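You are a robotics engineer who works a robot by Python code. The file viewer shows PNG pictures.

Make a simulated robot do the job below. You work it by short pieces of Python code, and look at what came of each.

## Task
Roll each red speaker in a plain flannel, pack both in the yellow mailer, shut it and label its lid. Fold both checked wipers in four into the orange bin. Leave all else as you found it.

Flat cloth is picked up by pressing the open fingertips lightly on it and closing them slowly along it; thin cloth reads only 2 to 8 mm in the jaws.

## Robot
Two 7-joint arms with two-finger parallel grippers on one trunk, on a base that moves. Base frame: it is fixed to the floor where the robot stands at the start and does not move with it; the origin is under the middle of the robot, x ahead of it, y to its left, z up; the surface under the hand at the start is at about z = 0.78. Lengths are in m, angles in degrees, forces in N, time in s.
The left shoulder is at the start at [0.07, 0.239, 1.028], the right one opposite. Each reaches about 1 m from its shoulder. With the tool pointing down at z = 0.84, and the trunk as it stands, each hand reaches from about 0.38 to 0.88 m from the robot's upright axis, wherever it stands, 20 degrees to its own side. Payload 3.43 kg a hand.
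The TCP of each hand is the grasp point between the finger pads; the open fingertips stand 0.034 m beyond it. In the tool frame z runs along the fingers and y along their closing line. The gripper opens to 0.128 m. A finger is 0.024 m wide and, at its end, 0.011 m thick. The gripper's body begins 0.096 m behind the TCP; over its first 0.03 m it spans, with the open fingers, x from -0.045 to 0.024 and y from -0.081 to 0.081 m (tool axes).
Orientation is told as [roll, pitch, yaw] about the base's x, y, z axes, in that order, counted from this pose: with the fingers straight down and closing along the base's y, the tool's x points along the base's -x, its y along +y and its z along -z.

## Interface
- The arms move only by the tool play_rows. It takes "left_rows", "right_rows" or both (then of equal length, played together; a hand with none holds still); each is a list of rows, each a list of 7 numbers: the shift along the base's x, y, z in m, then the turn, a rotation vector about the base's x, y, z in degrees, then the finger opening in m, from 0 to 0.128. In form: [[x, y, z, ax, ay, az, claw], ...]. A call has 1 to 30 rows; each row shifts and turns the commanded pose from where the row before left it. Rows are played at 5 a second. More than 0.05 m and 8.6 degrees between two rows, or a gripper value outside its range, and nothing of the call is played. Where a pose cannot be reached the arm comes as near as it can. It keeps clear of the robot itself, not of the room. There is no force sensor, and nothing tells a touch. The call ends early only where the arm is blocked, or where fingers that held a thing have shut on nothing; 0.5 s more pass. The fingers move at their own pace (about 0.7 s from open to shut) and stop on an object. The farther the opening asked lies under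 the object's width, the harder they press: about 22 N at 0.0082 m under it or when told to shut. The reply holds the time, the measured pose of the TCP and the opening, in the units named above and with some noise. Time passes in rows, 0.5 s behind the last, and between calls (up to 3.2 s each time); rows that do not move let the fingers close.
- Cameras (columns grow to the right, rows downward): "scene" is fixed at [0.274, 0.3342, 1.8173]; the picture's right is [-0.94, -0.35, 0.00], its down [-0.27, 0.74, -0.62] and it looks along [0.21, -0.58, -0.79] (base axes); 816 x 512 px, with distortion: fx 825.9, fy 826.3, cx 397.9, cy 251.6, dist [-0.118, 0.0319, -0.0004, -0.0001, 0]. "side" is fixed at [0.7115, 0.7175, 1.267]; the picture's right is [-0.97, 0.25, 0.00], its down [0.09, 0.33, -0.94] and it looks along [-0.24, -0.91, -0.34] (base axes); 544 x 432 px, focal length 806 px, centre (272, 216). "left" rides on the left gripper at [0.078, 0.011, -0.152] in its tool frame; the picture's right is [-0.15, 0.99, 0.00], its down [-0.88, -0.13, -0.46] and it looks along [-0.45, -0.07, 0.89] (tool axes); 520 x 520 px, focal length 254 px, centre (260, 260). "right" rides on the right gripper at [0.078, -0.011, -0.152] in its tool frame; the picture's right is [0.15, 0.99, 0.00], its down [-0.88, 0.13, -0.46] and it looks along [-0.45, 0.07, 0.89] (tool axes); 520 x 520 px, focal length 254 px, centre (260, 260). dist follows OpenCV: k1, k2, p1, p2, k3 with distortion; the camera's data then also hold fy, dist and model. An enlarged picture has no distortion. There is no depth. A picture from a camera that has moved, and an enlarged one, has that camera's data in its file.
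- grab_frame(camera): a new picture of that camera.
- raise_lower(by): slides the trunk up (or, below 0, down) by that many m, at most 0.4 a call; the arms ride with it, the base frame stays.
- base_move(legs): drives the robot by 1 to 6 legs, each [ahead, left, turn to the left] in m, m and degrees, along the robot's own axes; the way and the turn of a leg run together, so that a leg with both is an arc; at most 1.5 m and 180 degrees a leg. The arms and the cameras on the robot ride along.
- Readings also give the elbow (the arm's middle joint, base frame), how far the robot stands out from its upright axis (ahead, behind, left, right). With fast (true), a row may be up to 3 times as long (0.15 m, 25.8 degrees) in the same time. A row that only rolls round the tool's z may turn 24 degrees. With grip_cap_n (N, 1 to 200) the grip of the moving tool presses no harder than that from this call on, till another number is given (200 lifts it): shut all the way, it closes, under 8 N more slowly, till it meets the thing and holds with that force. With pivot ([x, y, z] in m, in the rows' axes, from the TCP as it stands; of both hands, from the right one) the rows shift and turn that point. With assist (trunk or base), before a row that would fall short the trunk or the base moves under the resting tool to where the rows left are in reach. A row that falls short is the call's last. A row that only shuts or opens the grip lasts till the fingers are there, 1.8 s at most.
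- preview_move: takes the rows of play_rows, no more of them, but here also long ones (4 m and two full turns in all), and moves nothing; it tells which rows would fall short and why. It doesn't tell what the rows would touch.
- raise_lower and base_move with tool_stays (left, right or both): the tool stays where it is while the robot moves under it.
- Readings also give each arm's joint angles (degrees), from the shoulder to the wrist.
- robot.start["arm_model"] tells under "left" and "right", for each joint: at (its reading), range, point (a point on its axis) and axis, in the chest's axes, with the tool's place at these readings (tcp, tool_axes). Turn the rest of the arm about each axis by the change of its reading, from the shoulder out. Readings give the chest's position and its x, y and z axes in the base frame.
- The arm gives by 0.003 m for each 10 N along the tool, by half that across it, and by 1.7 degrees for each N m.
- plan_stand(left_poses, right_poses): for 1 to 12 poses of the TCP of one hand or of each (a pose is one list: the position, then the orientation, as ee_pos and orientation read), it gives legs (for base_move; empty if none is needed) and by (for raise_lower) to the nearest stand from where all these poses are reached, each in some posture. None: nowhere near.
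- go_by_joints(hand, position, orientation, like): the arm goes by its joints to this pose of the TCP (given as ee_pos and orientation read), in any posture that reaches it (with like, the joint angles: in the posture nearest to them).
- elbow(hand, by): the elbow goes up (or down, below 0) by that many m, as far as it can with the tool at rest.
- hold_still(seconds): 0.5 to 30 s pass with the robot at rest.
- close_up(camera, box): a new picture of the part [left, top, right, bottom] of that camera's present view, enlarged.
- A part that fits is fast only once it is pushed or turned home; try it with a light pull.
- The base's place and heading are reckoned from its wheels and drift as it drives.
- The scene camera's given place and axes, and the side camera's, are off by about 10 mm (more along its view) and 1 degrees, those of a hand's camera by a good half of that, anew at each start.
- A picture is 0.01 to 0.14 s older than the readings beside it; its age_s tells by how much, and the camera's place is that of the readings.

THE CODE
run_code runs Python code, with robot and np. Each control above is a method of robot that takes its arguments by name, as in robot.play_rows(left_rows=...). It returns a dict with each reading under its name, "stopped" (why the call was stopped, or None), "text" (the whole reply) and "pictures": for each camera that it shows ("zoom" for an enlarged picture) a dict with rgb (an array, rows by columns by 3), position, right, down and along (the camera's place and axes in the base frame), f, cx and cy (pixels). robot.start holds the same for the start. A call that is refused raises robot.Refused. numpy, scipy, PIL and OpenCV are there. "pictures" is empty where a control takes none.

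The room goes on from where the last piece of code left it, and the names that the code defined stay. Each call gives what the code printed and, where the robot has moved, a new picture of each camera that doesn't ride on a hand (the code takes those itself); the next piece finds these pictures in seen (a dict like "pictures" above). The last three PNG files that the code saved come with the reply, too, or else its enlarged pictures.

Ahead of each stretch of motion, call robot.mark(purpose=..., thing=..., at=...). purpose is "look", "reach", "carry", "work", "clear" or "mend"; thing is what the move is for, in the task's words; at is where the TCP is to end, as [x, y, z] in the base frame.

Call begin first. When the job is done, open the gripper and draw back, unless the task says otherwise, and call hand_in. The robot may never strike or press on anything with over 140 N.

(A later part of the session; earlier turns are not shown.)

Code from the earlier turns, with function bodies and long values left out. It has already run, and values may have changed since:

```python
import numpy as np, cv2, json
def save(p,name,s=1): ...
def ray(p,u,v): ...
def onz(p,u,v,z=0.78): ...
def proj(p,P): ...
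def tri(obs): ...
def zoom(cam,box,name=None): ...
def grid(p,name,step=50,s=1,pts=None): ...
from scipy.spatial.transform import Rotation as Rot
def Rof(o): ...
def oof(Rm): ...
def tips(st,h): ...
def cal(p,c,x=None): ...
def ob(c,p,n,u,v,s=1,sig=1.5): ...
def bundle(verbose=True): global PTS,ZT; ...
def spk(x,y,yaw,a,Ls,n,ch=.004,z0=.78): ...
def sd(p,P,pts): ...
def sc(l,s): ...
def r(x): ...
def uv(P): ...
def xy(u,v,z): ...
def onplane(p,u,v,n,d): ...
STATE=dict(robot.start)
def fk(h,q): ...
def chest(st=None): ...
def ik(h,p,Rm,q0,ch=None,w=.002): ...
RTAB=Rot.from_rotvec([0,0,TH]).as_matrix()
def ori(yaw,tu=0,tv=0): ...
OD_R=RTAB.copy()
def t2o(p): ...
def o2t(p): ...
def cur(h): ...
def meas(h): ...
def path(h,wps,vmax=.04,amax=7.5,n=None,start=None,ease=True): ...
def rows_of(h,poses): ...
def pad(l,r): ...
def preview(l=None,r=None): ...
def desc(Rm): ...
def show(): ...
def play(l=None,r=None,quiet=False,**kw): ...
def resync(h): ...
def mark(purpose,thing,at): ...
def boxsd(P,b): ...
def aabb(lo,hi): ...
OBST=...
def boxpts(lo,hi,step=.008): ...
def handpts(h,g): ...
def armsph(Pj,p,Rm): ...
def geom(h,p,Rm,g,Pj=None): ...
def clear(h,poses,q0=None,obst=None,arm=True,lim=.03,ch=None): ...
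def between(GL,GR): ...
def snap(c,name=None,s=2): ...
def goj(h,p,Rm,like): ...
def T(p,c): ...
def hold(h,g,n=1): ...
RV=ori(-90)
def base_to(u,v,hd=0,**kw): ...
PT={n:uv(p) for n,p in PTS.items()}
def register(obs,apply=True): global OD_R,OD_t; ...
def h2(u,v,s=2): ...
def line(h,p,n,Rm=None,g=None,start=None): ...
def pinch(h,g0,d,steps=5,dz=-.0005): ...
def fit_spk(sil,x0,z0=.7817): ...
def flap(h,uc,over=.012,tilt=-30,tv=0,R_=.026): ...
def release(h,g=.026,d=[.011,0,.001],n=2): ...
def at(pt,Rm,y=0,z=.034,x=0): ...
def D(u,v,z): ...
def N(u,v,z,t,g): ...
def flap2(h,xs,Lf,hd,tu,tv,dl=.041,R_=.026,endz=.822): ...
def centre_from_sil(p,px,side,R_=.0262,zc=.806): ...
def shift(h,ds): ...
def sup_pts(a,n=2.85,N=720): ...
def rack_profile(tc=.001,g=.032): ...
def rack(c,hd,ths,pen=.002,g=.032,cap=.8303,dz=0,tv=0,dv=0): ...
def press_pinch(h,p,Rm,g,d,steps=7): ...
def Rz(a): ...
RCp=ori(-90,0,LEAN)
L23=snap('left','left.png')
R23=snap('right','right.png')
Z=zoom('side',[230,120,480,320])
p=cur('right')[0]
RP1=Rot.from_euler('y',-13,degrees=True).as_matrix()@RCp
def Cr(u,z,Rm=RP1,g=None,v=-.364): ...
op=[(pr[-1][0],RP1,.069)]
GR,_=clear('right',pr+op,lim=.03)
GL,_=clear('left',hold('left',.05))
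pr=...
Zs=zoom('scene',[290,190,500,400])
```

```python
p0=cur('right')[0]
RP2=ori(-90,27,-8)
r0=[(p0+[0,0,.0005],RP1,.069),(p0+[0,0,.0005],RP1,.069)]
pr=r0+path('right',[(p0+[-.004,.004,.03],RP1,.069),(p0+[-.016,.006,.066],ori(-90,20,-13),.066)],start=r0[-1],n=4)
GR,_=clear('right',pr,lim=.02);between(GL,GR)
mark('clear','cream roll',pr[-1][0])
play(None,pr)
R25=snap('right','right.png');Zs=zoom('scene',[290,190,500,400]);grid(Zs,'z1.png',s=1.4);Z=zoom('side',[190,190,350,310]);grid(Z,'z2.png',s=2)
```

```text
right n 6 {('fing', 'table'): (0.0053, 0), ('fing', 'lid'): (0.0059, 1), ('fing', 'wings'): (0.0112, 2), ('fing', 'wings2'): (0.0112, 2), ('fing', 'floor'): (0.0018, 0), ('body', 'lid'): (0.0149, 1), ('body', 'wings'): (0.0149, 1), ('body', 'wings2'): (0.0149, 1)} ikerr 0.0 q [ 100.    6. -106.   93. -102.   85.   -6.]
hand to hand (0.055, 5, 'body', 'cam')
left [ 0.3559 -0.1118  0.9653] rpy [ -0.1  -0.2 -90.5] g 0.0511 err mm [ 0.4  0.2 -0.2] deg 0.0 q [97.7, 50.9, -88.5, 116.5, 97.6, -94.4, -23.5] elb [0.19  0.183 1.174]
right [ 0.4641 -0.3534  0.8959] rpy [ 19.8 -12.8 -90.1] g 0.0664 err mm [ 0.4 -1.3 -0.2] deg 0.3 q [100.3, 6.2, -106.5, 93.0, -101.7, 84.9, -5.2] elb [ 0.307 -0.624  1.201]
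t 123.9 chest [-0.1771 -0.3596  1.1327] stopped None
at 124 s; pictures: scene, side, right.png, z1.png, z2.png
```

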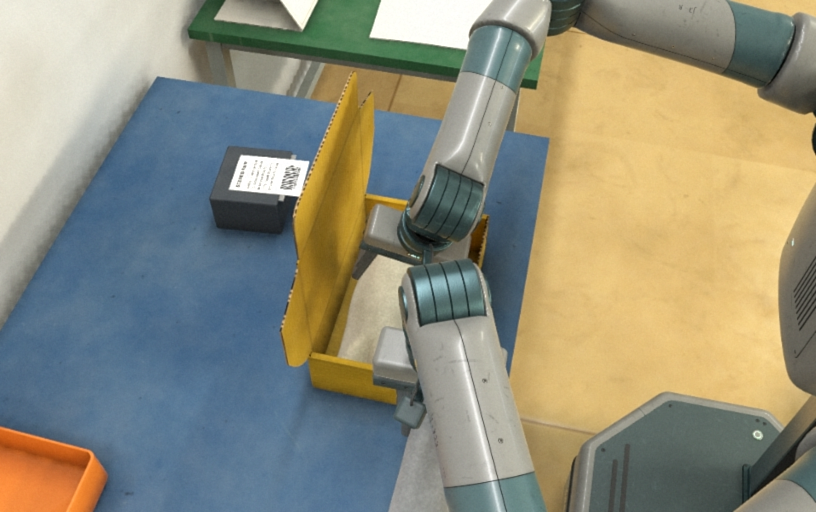

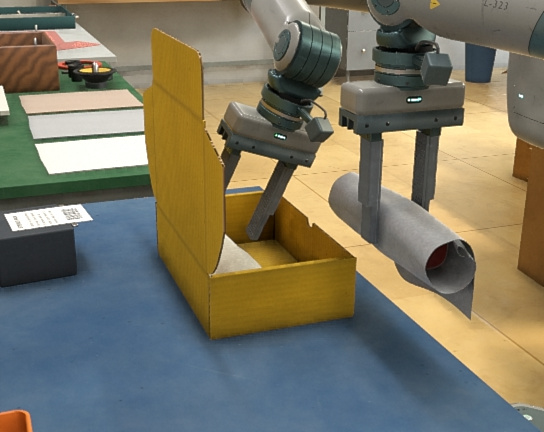

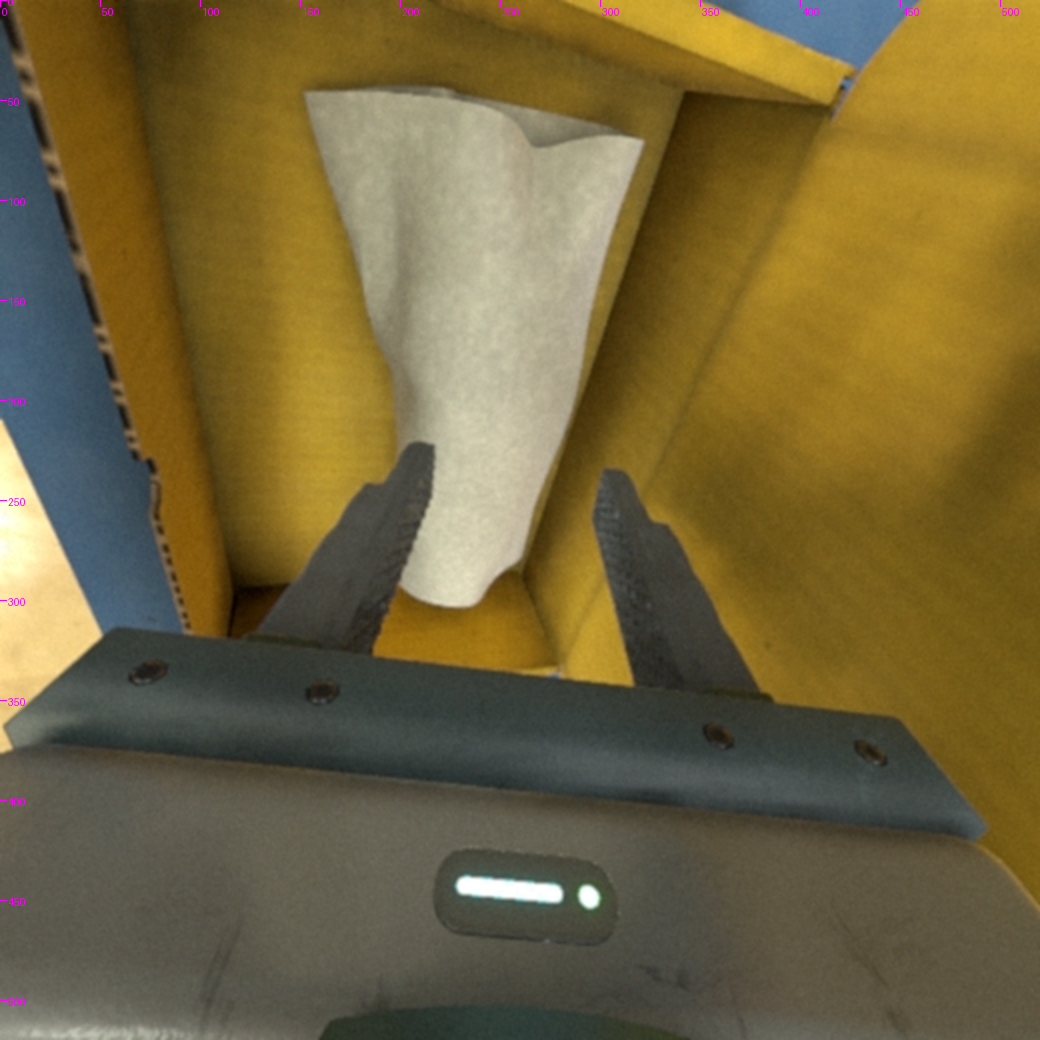

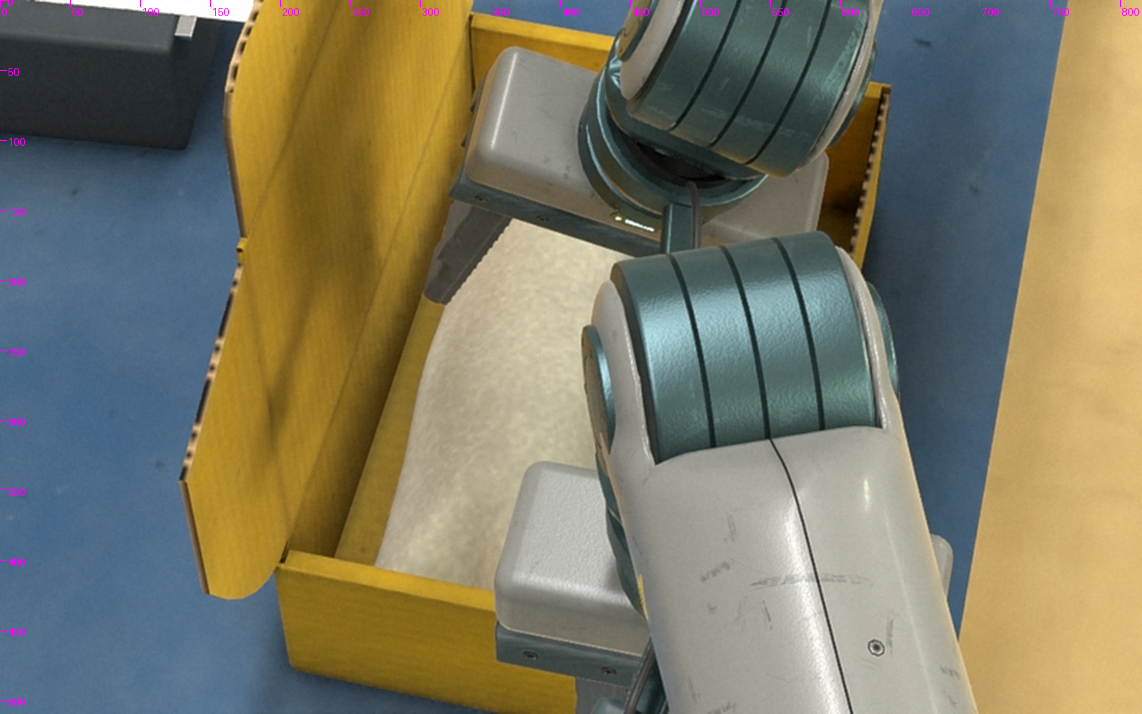

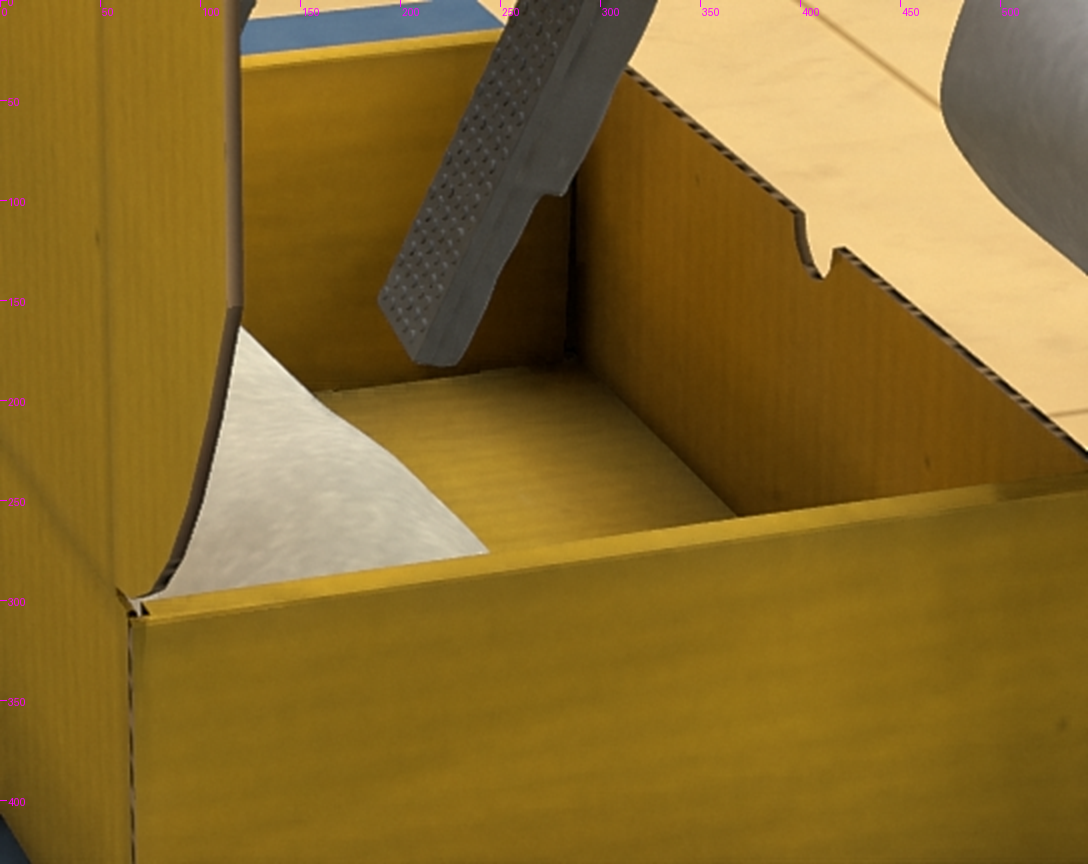

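```python
HU,HZ,LR=.5400,.864,.189;VM=-.364;HW=.1355
def Ry_(a): return Rot.from_euler('y',a,degrees=True).as_matrix()
def lidT(phi):
    "lid frame: maps upright-lid coordinates to the table frame, lid leaning forward by phi"
    A_=Ry_(-phi);h=np.array([HU,0,HZ]);return A_,h-A_@h
def comp(a,b): return a[0]@b[0],a[0]@b[1]+a[1]
def tuckT(phi,beta):
    A_=Ry_(-beta);h=np.array([HU,0,HZ+LR]);return comp(lidT(phi),(A_,h-A_@h))
def wingT(phi,th,s):
    A_=Rz(s*th);h=np.array([HU,VM+s*HW,0]);return comp(lidT(phi),(A_,h-A_@h))
def app(Tf,pose,g=None): return (Tf[0]@pose[0]+Tf[1],Tf[0]@pose[1],pose[2] if g is None else g)
def tbox(Tf,lo,hi):
    c,hs,_=aabb(lo,hi);return (Tf[0]@c+Tf[1],hs,Tf[0])
def boxobst(phi=0,beta=0,tl=0,tr=0):
    o={k:OBST[k] for k in('table','front','wl','wr','disp')};t=.0016
    o['rear']=aabb([.538,-.513,.78],[.542,-.215,.864])
    o['lid']=tbox(lidT(phi),[HU-t,VM-HW,HZ],[HU+t,VM+HW,HZ+LR])
    o['tuck']=tbox(tuckT(phi,beta),[HU-t,VM-HW,HZ+LR],[HU+t,VM+HW,HZ+LR+.08])
    o['wingL']=tbox(wingT(phi,tl,1),[HU-t,VM+HW,HZ+.02],[HU+t,VM+HW+.077,HZ+.172])
    o['wingR']=tbox(wingT(phi,tr,-1),[HU-t,VM-HW-.077,HZ+.02],[HU+t,VM-HW,HZ+.172])
    return o
RTK=ori(-90,0,55);TK=(at([HU,-.466,1.096],RTK),RTK,.008)
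preTK=(TK[0]-RTK[:,2]*.068,RTK,.024)
pr=path('right',[([.43,-.43,.985],ori(-90,12,8),.05),([.46,-.57,1.12],ori(-90,3,42),.03),preTK])
def Gr(u,z,t=3,v=-.364):
    Rm=ori(-90,t);return (np.array([u,v,z])-Rm[:,2]*.018,Rm,None)
pl=path('left',[Gr(.40,.95,v=-.30),Gr(.424,.90),Gr(.426,.850)],n=10)
pl=hold('left',.036,3)+pl+[(*Gr(u,z)[:2],.036) for u,z in((.423,.843),(.413,.837),(.405,.826),(.401,.815),(.400,.8103))]
GL,_=clear('left',pl,obst=boxobst(),lim=.03);GR,q=clear('right',pr,obst=boxobst(),lim=.04);between(GL,GR);preview(pl,pr)
for b in(0,30,60,90,120,135):
    _,q=clear('right',[app(tuckT(0,b),TK)],q0=q,obst={k:v for k,v in boxobst(0,b).items() if k!='tuck'},lim=.04)
```

```text
left n 18 {('fing', 'table'): (0.0128, 17), ('fing', 'front'): (0.0131, 17)} ikerr 0.0 q [ 87.  17. -96.  98.  83. -83.  -7.]
right n 12 {('fing', 'lid'): (0.0325, 0), ('fing', 'tuck'): (0.022, 11)} ikerr 0.0 q [ 95.  38. -71.  63. -48.  84. -59.]
hand to hand (0.0749, 0, 'body', 'cam')
every row is in reach
right n 1 {('fing', 'lid'): (0.0333, 0)} ikerr 0.0 q [ 92.  35. -73.  69. -50.  76. -57.]
right n 1 {('fing', 'lid'): (0.0325, 0)} ikerr 0.0 q [ 86.  47. -69.  95. -65.  53. -65.]
right n 1 {('fing', 'lid'): (0.0319, 0)} ikerr 0.0 q [ 76.  54. -68. 111. -84.  30. -74.]
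right n 1 {('fing', 'lid'): (0.0316, 0)} ikerr 0.0 q [ 66.  57. -71. 115. -98.   4. -94.]
right n 1 {('fing', 'lid'): (0.0196, 0), ('fing', 'wingR'): (0.0306, 0)} ikerr 0.0 q [  64.   53.  -82.  105. -125.  -26.  -98.]
right n 1 {('fing', 'lid'): (0.0112, 0), ('fing', 'wingR'): (0.0199, 0), ('body', 'wingR'): (0.0239, 0), ('cam', 'wr'): (0.0395, 0)} ikerr 0.0 q [  62.   49.  -83.   95. -134.  -40. -103.]
at 124 s; pictures: scene, side
```

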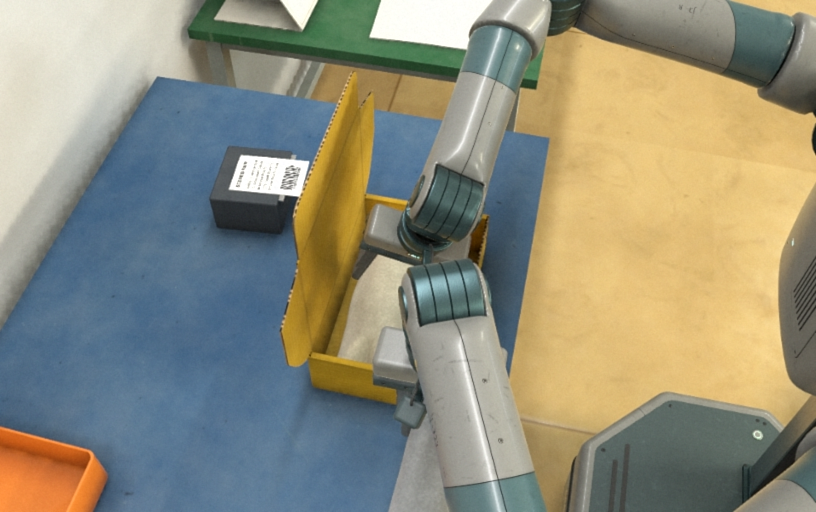

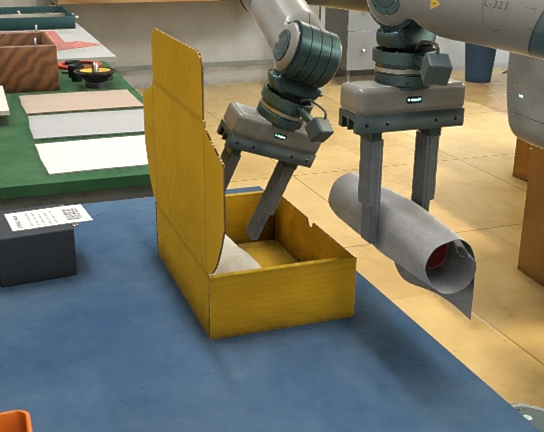

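```python
mark('carry','grey roll into the yellow mailer',pl[-1][0])
play(pl,pr)
L26=snap('left','left.png');R26=snap('right','right.png');Zs=zoom('scene',[290,190,500,400]);grid(Zs,'z1.png',s=1.4)
```

```text
left [ 0.3989 -0.3655  0.8289] rpy [  2.9   0.  -90.1] g 0.0511 err mm [-0.2 -1.5  0.6] deg 0.2 q [86.9, 17.1, -95.6, 99.3, 82.8, -83.6, -6.2] elb [ 0.311 -0.035  1.105]
right [ 0.5401 -0.5507  1.1542] rpy [ -0.1  54.9 -90.2] g 0.0253 err mm [ 0.1 -1.1 -0.3] deg 0.2 q [95.6, 37.7, -71.9, 64.0, -47.5, 83.4, -58.4] elb [ 0.235 -0.846  1.175]
t 128.8 chest [-0.1768 -0.3624  1.1303] stopped None
at 129 s; pictures: scene, side, left.png, right.png, z1.png
```

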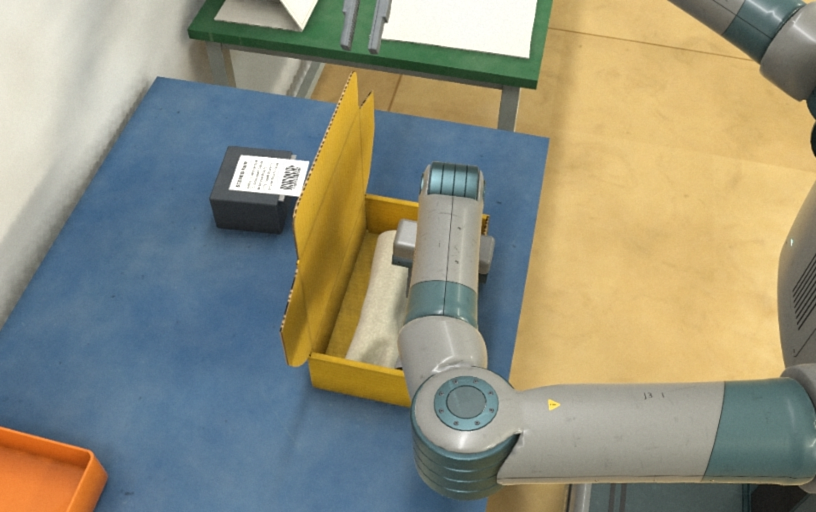

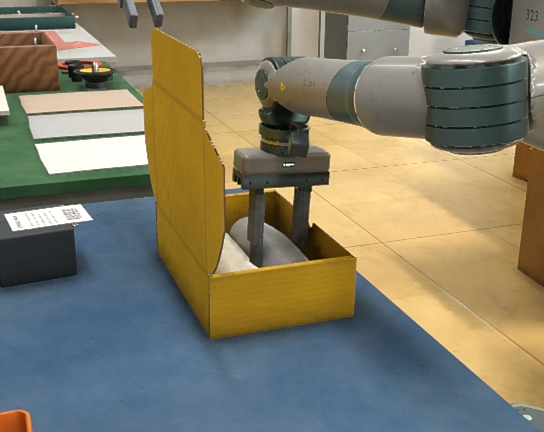

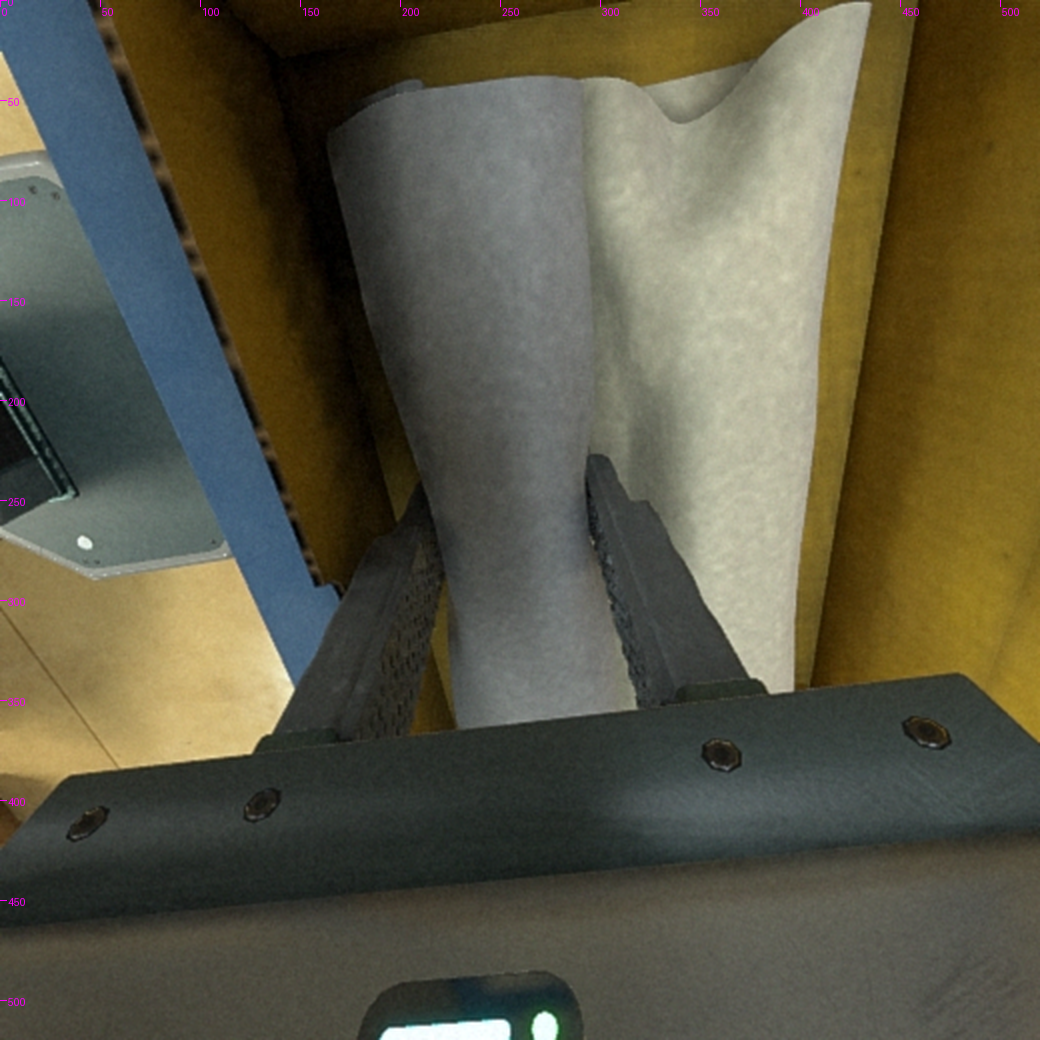

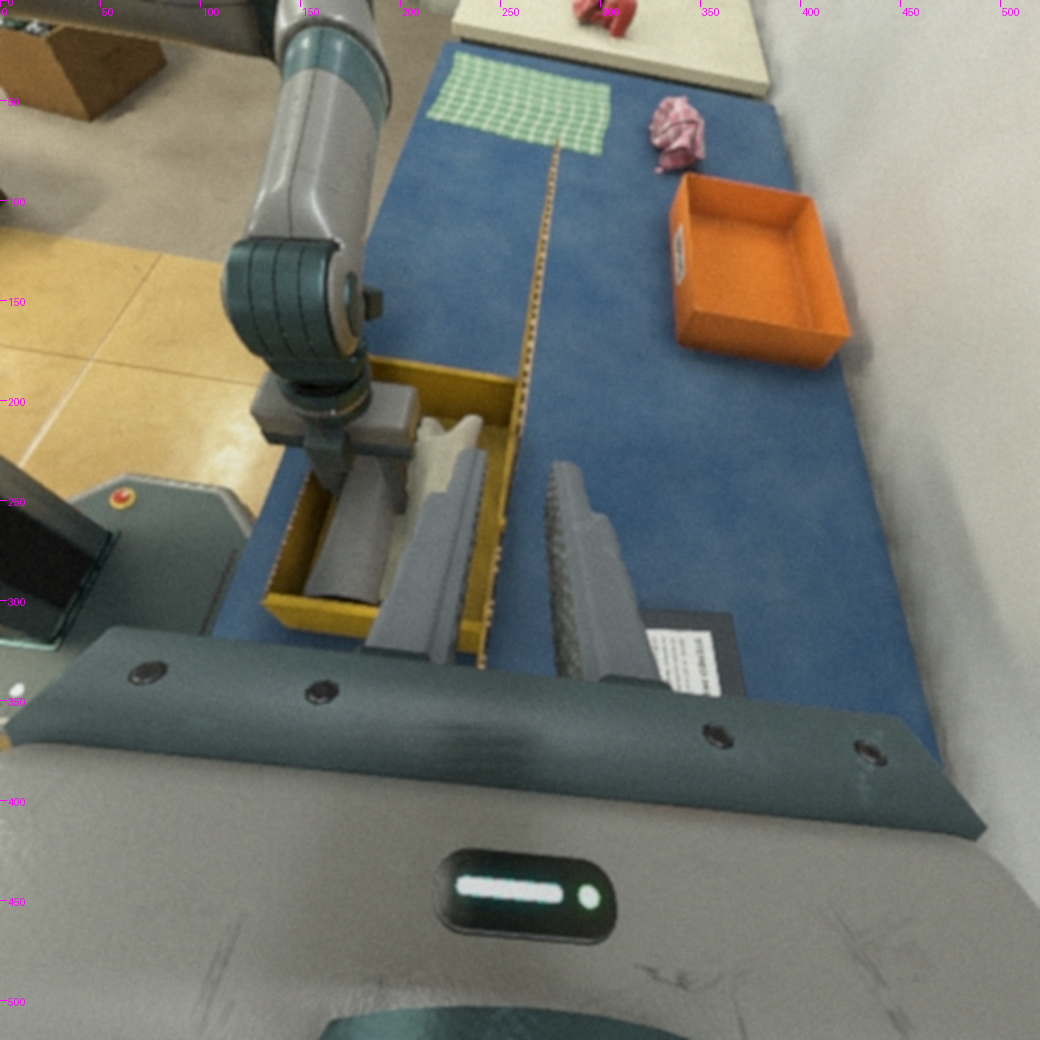

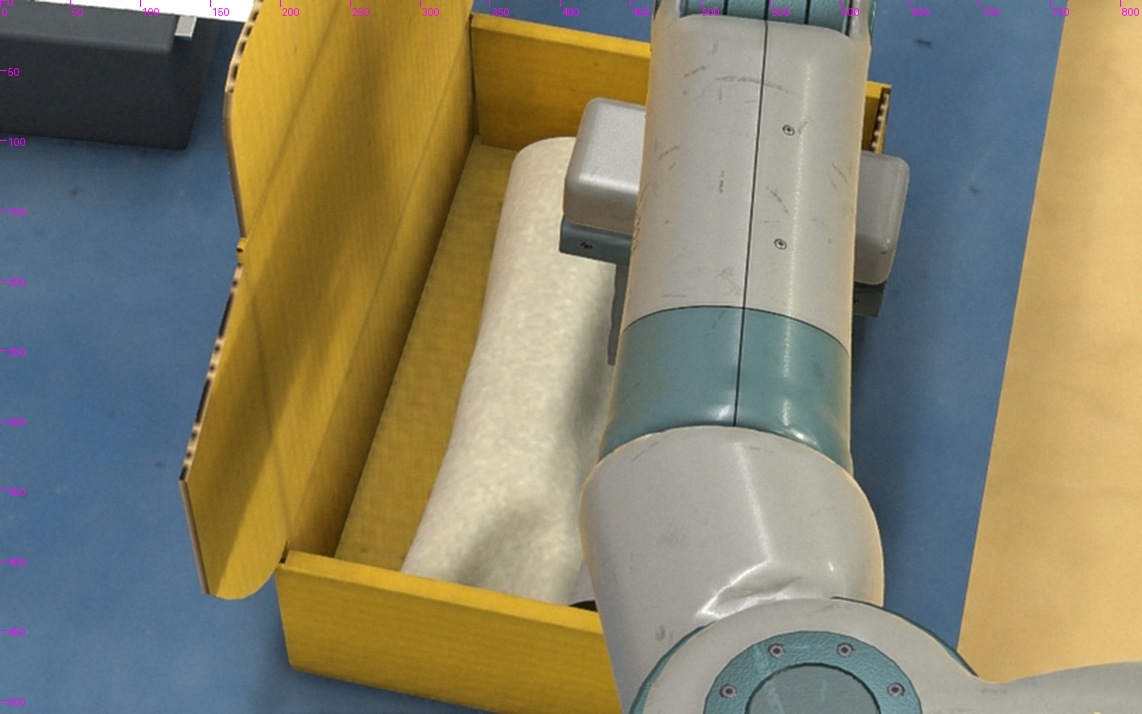

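```python
p0,Rm,_=cur('left')
l0=[(p0+[.001,0,0],Rm,.060),(p0+[.001,0,0],Rm,.060)]
pl=l0+path('left',[(p0+[.0,0,.045],Rm,.060),([.405,-.35,.945],RV,.05),([.43,-.24,1.02],ori(-90,0,-15),.035)],start=l0[-1])
GL,_=clear('left',pl,obst=boxobst(),lim=.03)
mark('clear','grey roll',pl[-1][0])
play(pl)
L27=snap('left','left.png');Zs=zoom('scene',[290,190,500,400]);grid(Zs,'z1.png',s=1.4);Zr=zoom('right',[120,170,280,330]);grid(Zr,'z2.png',s=1.8)
```

```text
left n 10 {('fing', 'table'): (0.0122, 1), ('fing', 'front'): (0.0021, 0)} ikerr 0.0 q [ 96.  37. -80.  99. 103. -89. -25.]
left [ 0.43   -0.2404  1.02  ] rpy [ -0.1 -15.  -90. ] g 0.0349 err mm [-0.  -0.4  0. ] deg 0.1 q [95.9, 37.1, -80.3, 99.5, 103.3, -88.6, -24.9] elb [0.254 0.104 1.176]
right [ 0.5405 -0.5504  1.1547] rpy [ -0.2  54.9 -90.2] g 0.0253 err mm [ 0.5 -0.9  0.2] deg 0.2 q [95.4, 37.7, -71.9, 64.0, -47.5, 83.3, -58.6] elb [ 0.235 -0.846  1.177]
t 131.6 chest [-0.177  -0.3617  1.1326] stopped None
at 132 s; pictures: scene, side, left.png, z1.png, z2.png
```

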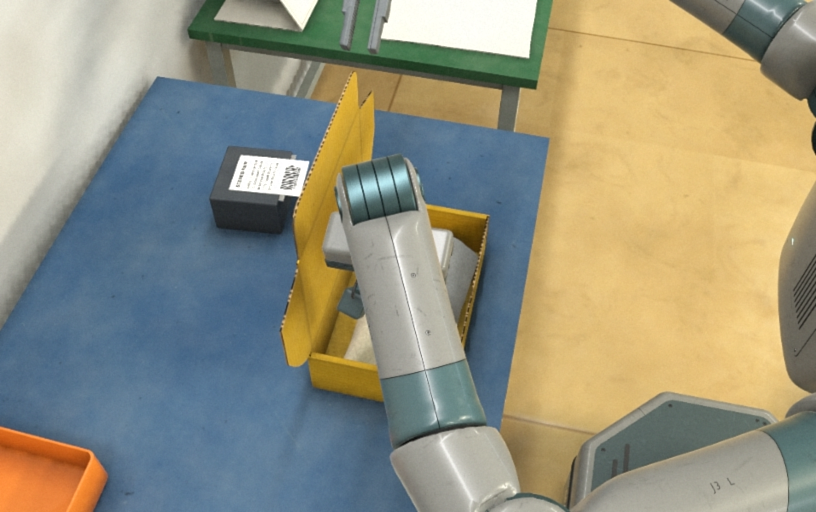

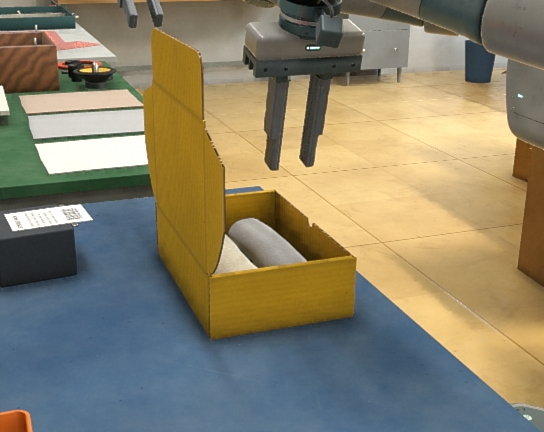

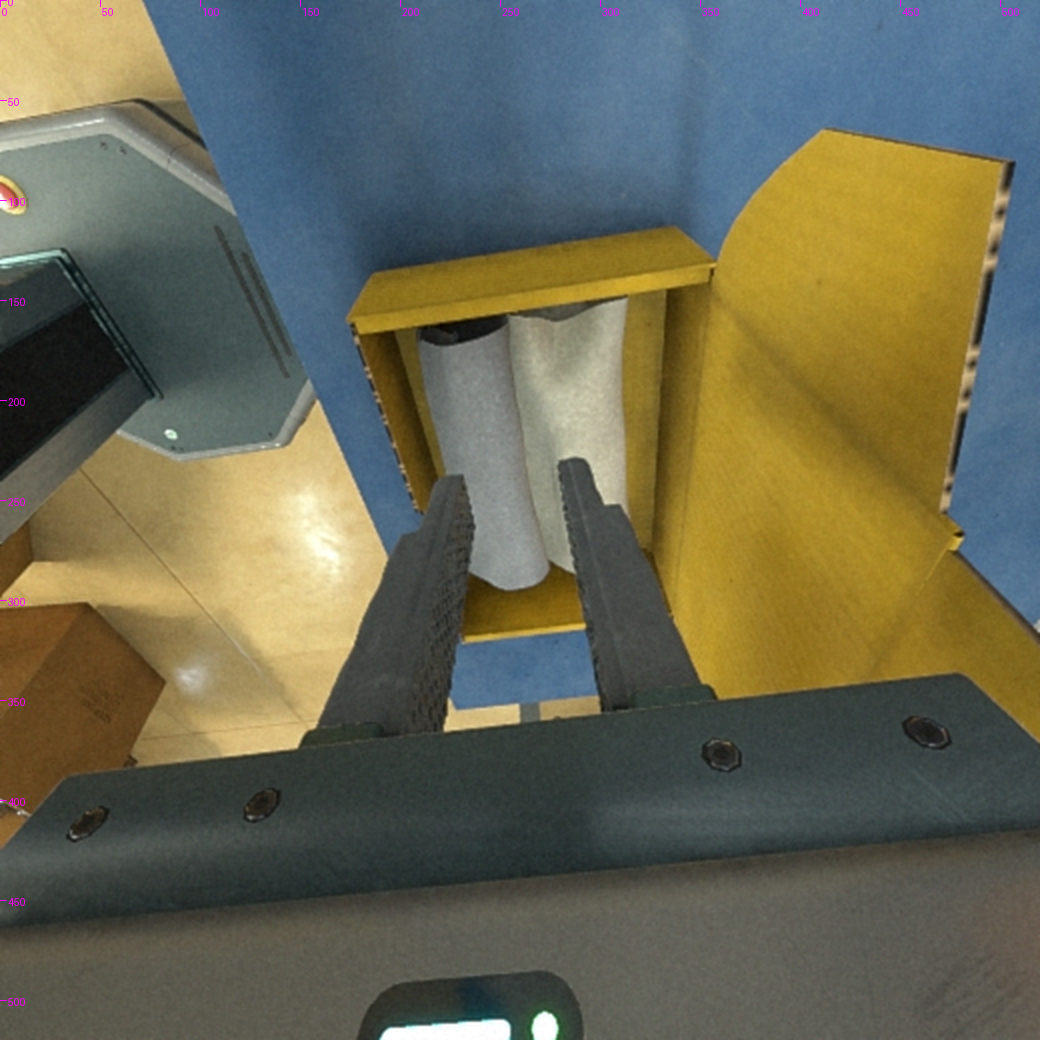

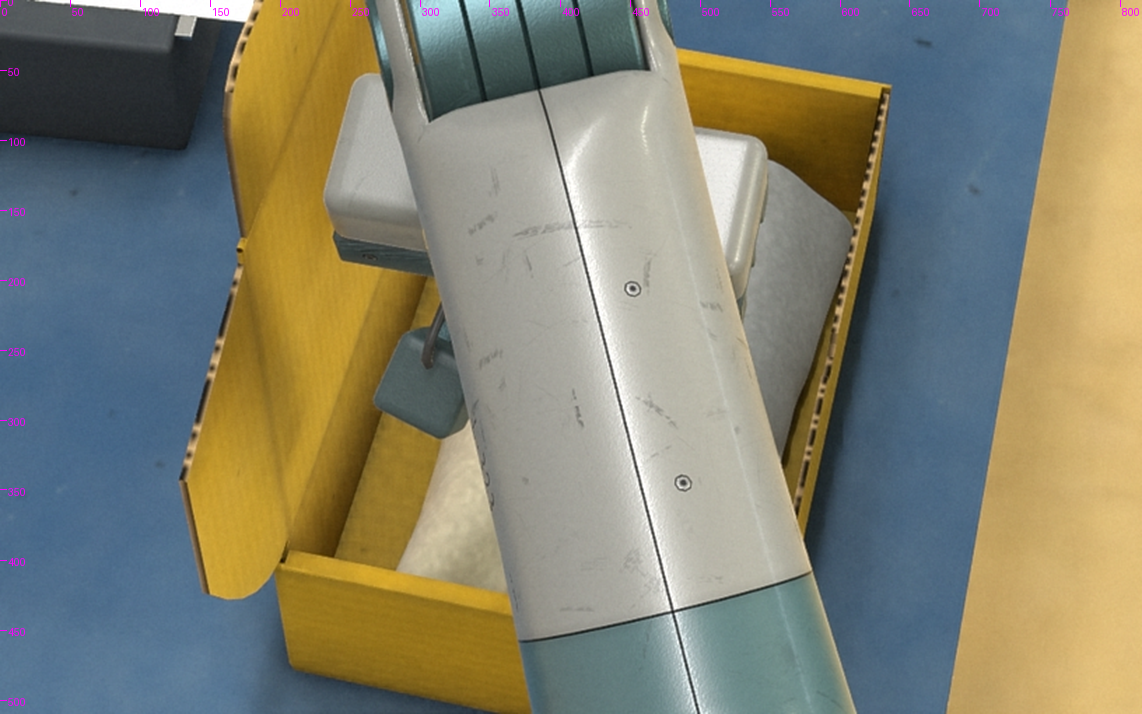

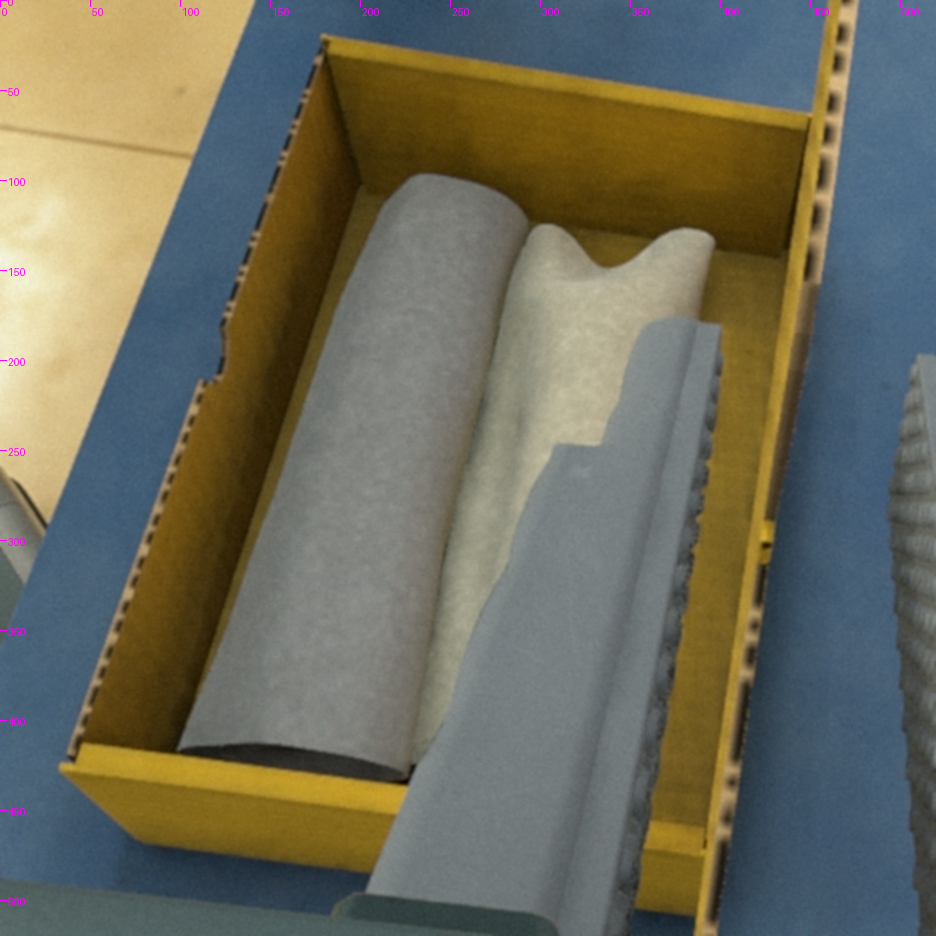

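```python
Za=zoom('left',[195,125,335,205]);
im=Za['rgb'].astype(float);Zb=dict(Za);Zb['rgb']=np.clip((im/255)**.6*255,0,255).astype('uint8');grid(Zb,'z1.png',s=2)
print('cream far',centre_from_sil(T(L27,'left'),sc([(623,350),(622,400),(626,470)],2),1,R_=.0262,zc=.81))
print('grey near',centre_from_sil(T(L27,'left'),sc([(420,350),(432,410),(445,465)],2),-1,R_=.0262,zc=.81))
print('grey far',centre_from_sil(T(L27,'left'),sc([(510,340),(522,420),(535,510)],2),1,R_=.0262,zc=.81))
print('ends',tri([(T(L27,'left'),*h2(627,297)),(T(Zr,'right'),*h2(700,230,1.8))]),tri([(T(L27,'left'),*h2(447,345)),(T(Zr,'right'),*h2(425,174,1.8))]))
print('grey right',onz(T(Zr,'right'),*h2(178,750,1.8),.80),onz(T(Zr,'right'),*h2(290,743,1.8),.835))
for n,a in dict(w2=(824,128),w1=(1005,160),top=(948,515),arc1=(760,187),arc2=(730,228),h=(716,262)).items():
    P=onplane(T(L27,'left'),*h2(*a),np.array([1.,0,0]),.539);print(n,P,'d',round(P[1]-VM-HW,4),'r',round(P[2]-HZ,4))
```

```text
cream far [[ 0.4755 -0.2764]
 [ 0.4742 -0.3135]
 [ 0.4763 -0.376 ]]
grey near [[ 0.3963 -0.2538]
 [ 0.3926 -0.2975]
 [ 0.39   -0.3451]]
grey far [[ 0.4023 -0.2598]
 [ 0.4013 -0.3208]
 [ 0.3994 -0.4095]]
ends (array([ 0.5042, -0.2413,  0.8184]), [0.0001, 0.0001]) (array([ 0.3926, -0.2458,  0.835 ]), [0.0014, 0.0014])
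grey right [ 0.3539 -0.4798  0.8   ] [ 0.3997 -0.4836  0.835 ]
w2 [ 0.539  -0.1545  0.9502] d 0.074 r 0.0862
w1 [ 0.539  -0.1546  1.0232] d 0.0739 r 0.1592
top [ 0.539  -0.2251  1.0492] d 0.0034 r 0.1852
arc1 [ 0.539  -0.1757  0.9095] d 0.0528 r 0.0455
arc2 [ 0.539  -0.1955  0.8828] d 0.033 r 0.0188
h [ 0.539  -0.2136  0.869 ] d 0.0149 r 0.005
at 132 s; pictures: z1.png
```

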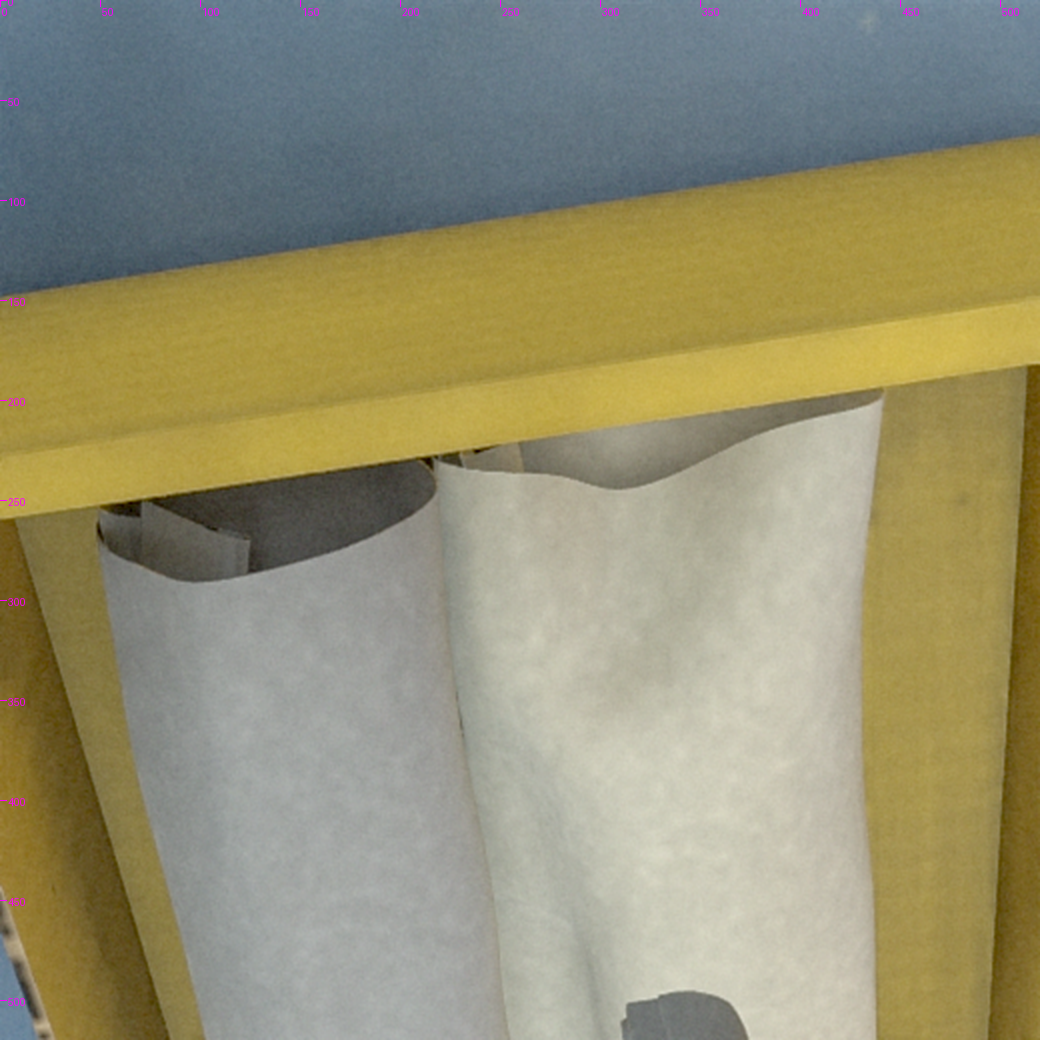

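```python
q=np.array(STATE['left_joint angles'])
for lean in(0,-12,12):
  for u,z,t in((.38,1.0,3),(.44,.89,8),(.485,.83,13)):
    Rm=ori(90,t,lean);q2,e,Pj=ik('left',t2o([u,-.364,z]),OD_R@Rm,np.array([90,17,-92,98,85,-84,160.]));print(lean,u,q2.round(0),round(e,3),o2t(Pj[3]).round(2))
Zs=zoom('right',[185,195,255,265]);Zb=dict(Zs);Zb['rgb']=np.clip((Zs['rgb']/255.)**1.3*300,0,255).astype('uint8');grid(Zb,'z1.png',s=1.6)
Za=zoom('left',[245,145,335,295]);Zb=dict(Za);Zb['rgb']=np.clip((Za['rgb']/255.)**2*380,0,255).astype('uint8');grid(Zb,'z2.png',s=1.8)
```

```text
0 0.38 [ 112.   16. -103.  101.  107.  -80.  172.] 0.003 [ 0.29 -0.04  1.28]
0 0.44 [ 91.  16. -93.  95.  83. -86. 170.] 0.0 [ 0.32 -0.04  1.14]
0 0.485 [ 87.  15. -96.  89.  74. -80. 167.] 0.0 [ 0.32 -0.05  1.1 ]
-12 0.38 [107.  24. -96. 105. 103. -74. 172.] 0.003 [0.29 0.01 1.24]
-12 0.44 [ 88.  23. -89.  99.  82. -77. 169.] 0.0 [0.3  0.01 1.12]
-12 0.485 [ 83.  21. -92.  93.  74. -71. 166.] 0.0 [ 0.3  -0.    1.08]
12 0.38 [ 114.    9. -106.   96.  108.  -88.  172.] 0.002 [ 0.29 -0.09  1.3 ]
12 0.44 [ 94.  10. -97.  90.  84. -94. 170.] 0.0 [ 0.32 -0.09  1.16]
12 0.485 [  89.    8. -101.   84.   75.  -88.  167.] 0.0 [ 0.32 -0.1   1.12]
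at 132 s; pictures: z1.png, z2.png
```

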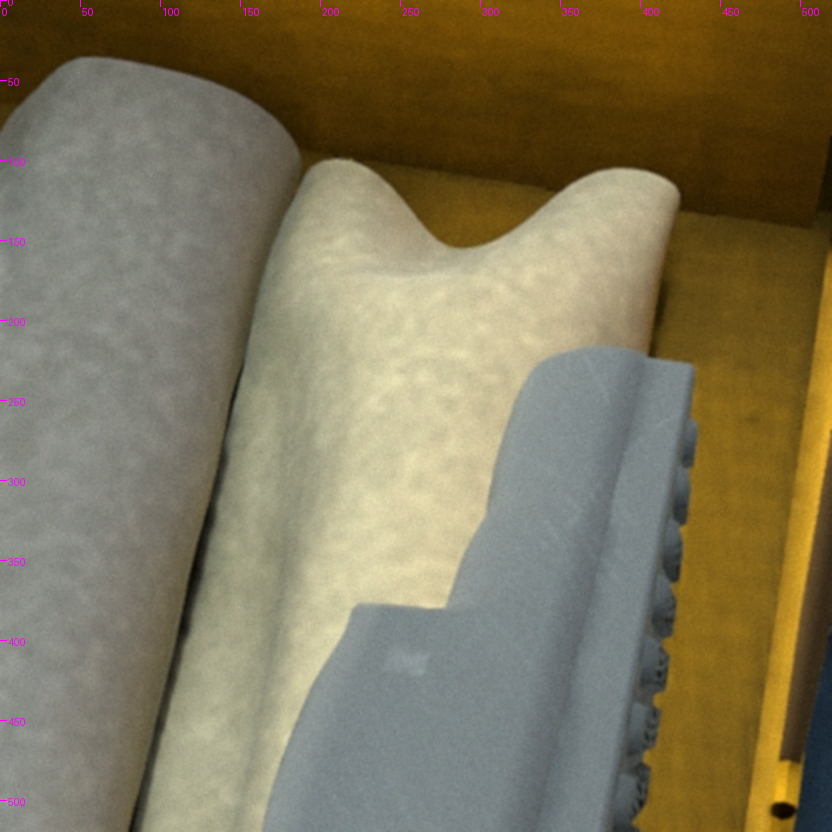

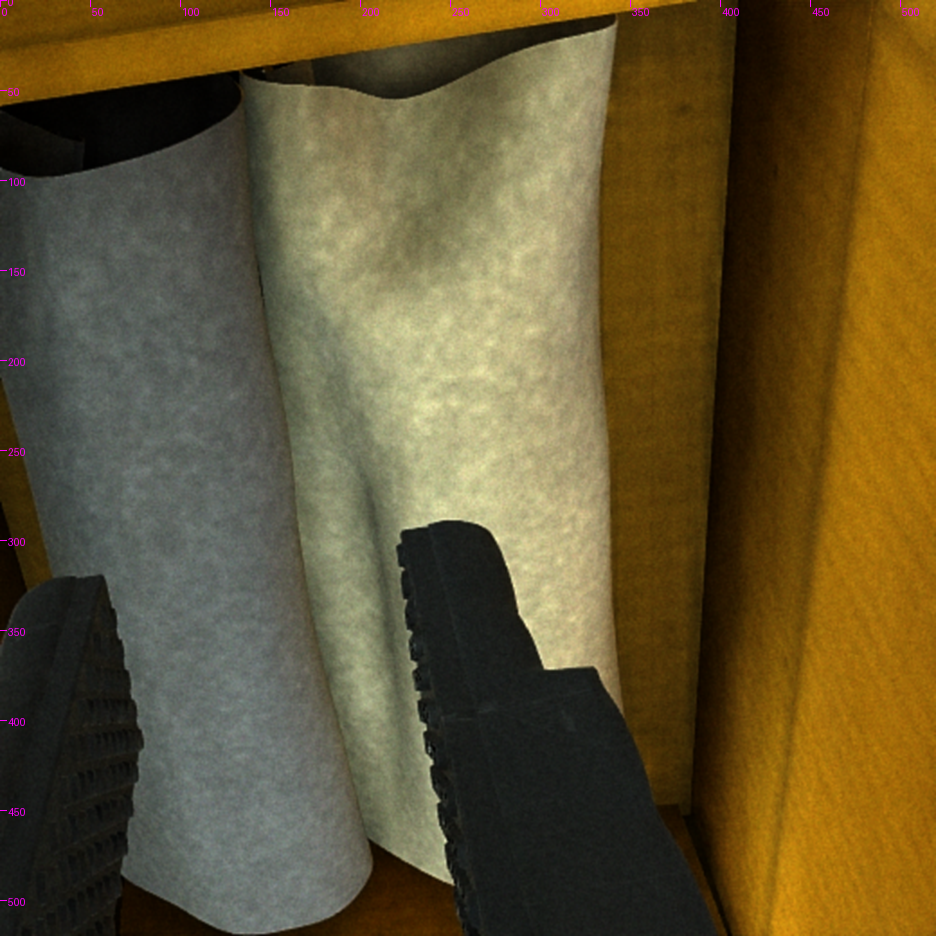

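```python
RG2=ori(-90,6);cc=np.array([.4765,-.364,.8098]);g2=cc-RG2[:,2]*.019
pl=path('left',[(g2-RG2[:,2]*.115+[-.005,.012,0],RG2,.066),(g2-RG2[:,2]*.05,RG2,.066),(g2,RG2,.066)],n=9)
GL,_=clear('left',pl,obst=boxobst(),lim=.02)
mark('mend','cream roll',g2)
play(pl)
L28=snap('left','left.png')
play(hold('left',.036))
```

```text
left n 9 {('fing', 'table'): (0.0103, 8), ('fing', 'rear'): (0.0138, 8), ('fing', 'lid'): (0.0169, 7), ('body', 'lid'): (0.0103, 8)} ikerr 0.0 q [ 87.  14. -96.  85.  81. -82. -17.]
left [ 0.4742 -0.3654  0.8306] rpy [  5.9   0.  -90.1] g 0.065 err mm [-0.3 -1.4  1.9] deg 0.2 q [86.8, 14.5, -95.3, 86.0, 81.4, -81.9, -16.6] elb [ 0.315 -0.054  1.107]
right [ 0.5397 -0.5512  1.1553] rpy [ -0.1  54.9 -90.1] g 0.0253 err mm [-0.3 -1.7  0.8] deg 0.1 q [95.0, 37.7, -71.2, 64.1, -48.0, 83.5, -58.3] elb [ 0.235 -0.845  1.175]
t 133.9 chest [-0.1775 -0.3625  1.1331] stopped None
left [ 0.4739 -0.3657  0.8299] rpy [  5.7   0.1 -90.1] g 0.0514 err mm [-0.6 -1.7  1.2] deg 0.3 q [86.7, 14.5, -95.2, 85.9, 81.5, -82.0, -16.7] elb [ 0.315 -0.055  1.106]
right [ 0.5402 -0.5508  1.1548] rpy [ -0.1  54.9 -90.2] g 0.0253 err mm [ 0.2 -1.2  0.3] deg 0.2 q [95.0, 37.6, -71.2, 64.0, -48.0, 83.5, -58.3] elb [ 0.235 -0.845  1.175]
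t 134.4 chest [-0.1773 -0.3623  1.1329] stopped None
at 134 s; pictures: scene, side, left.png
```

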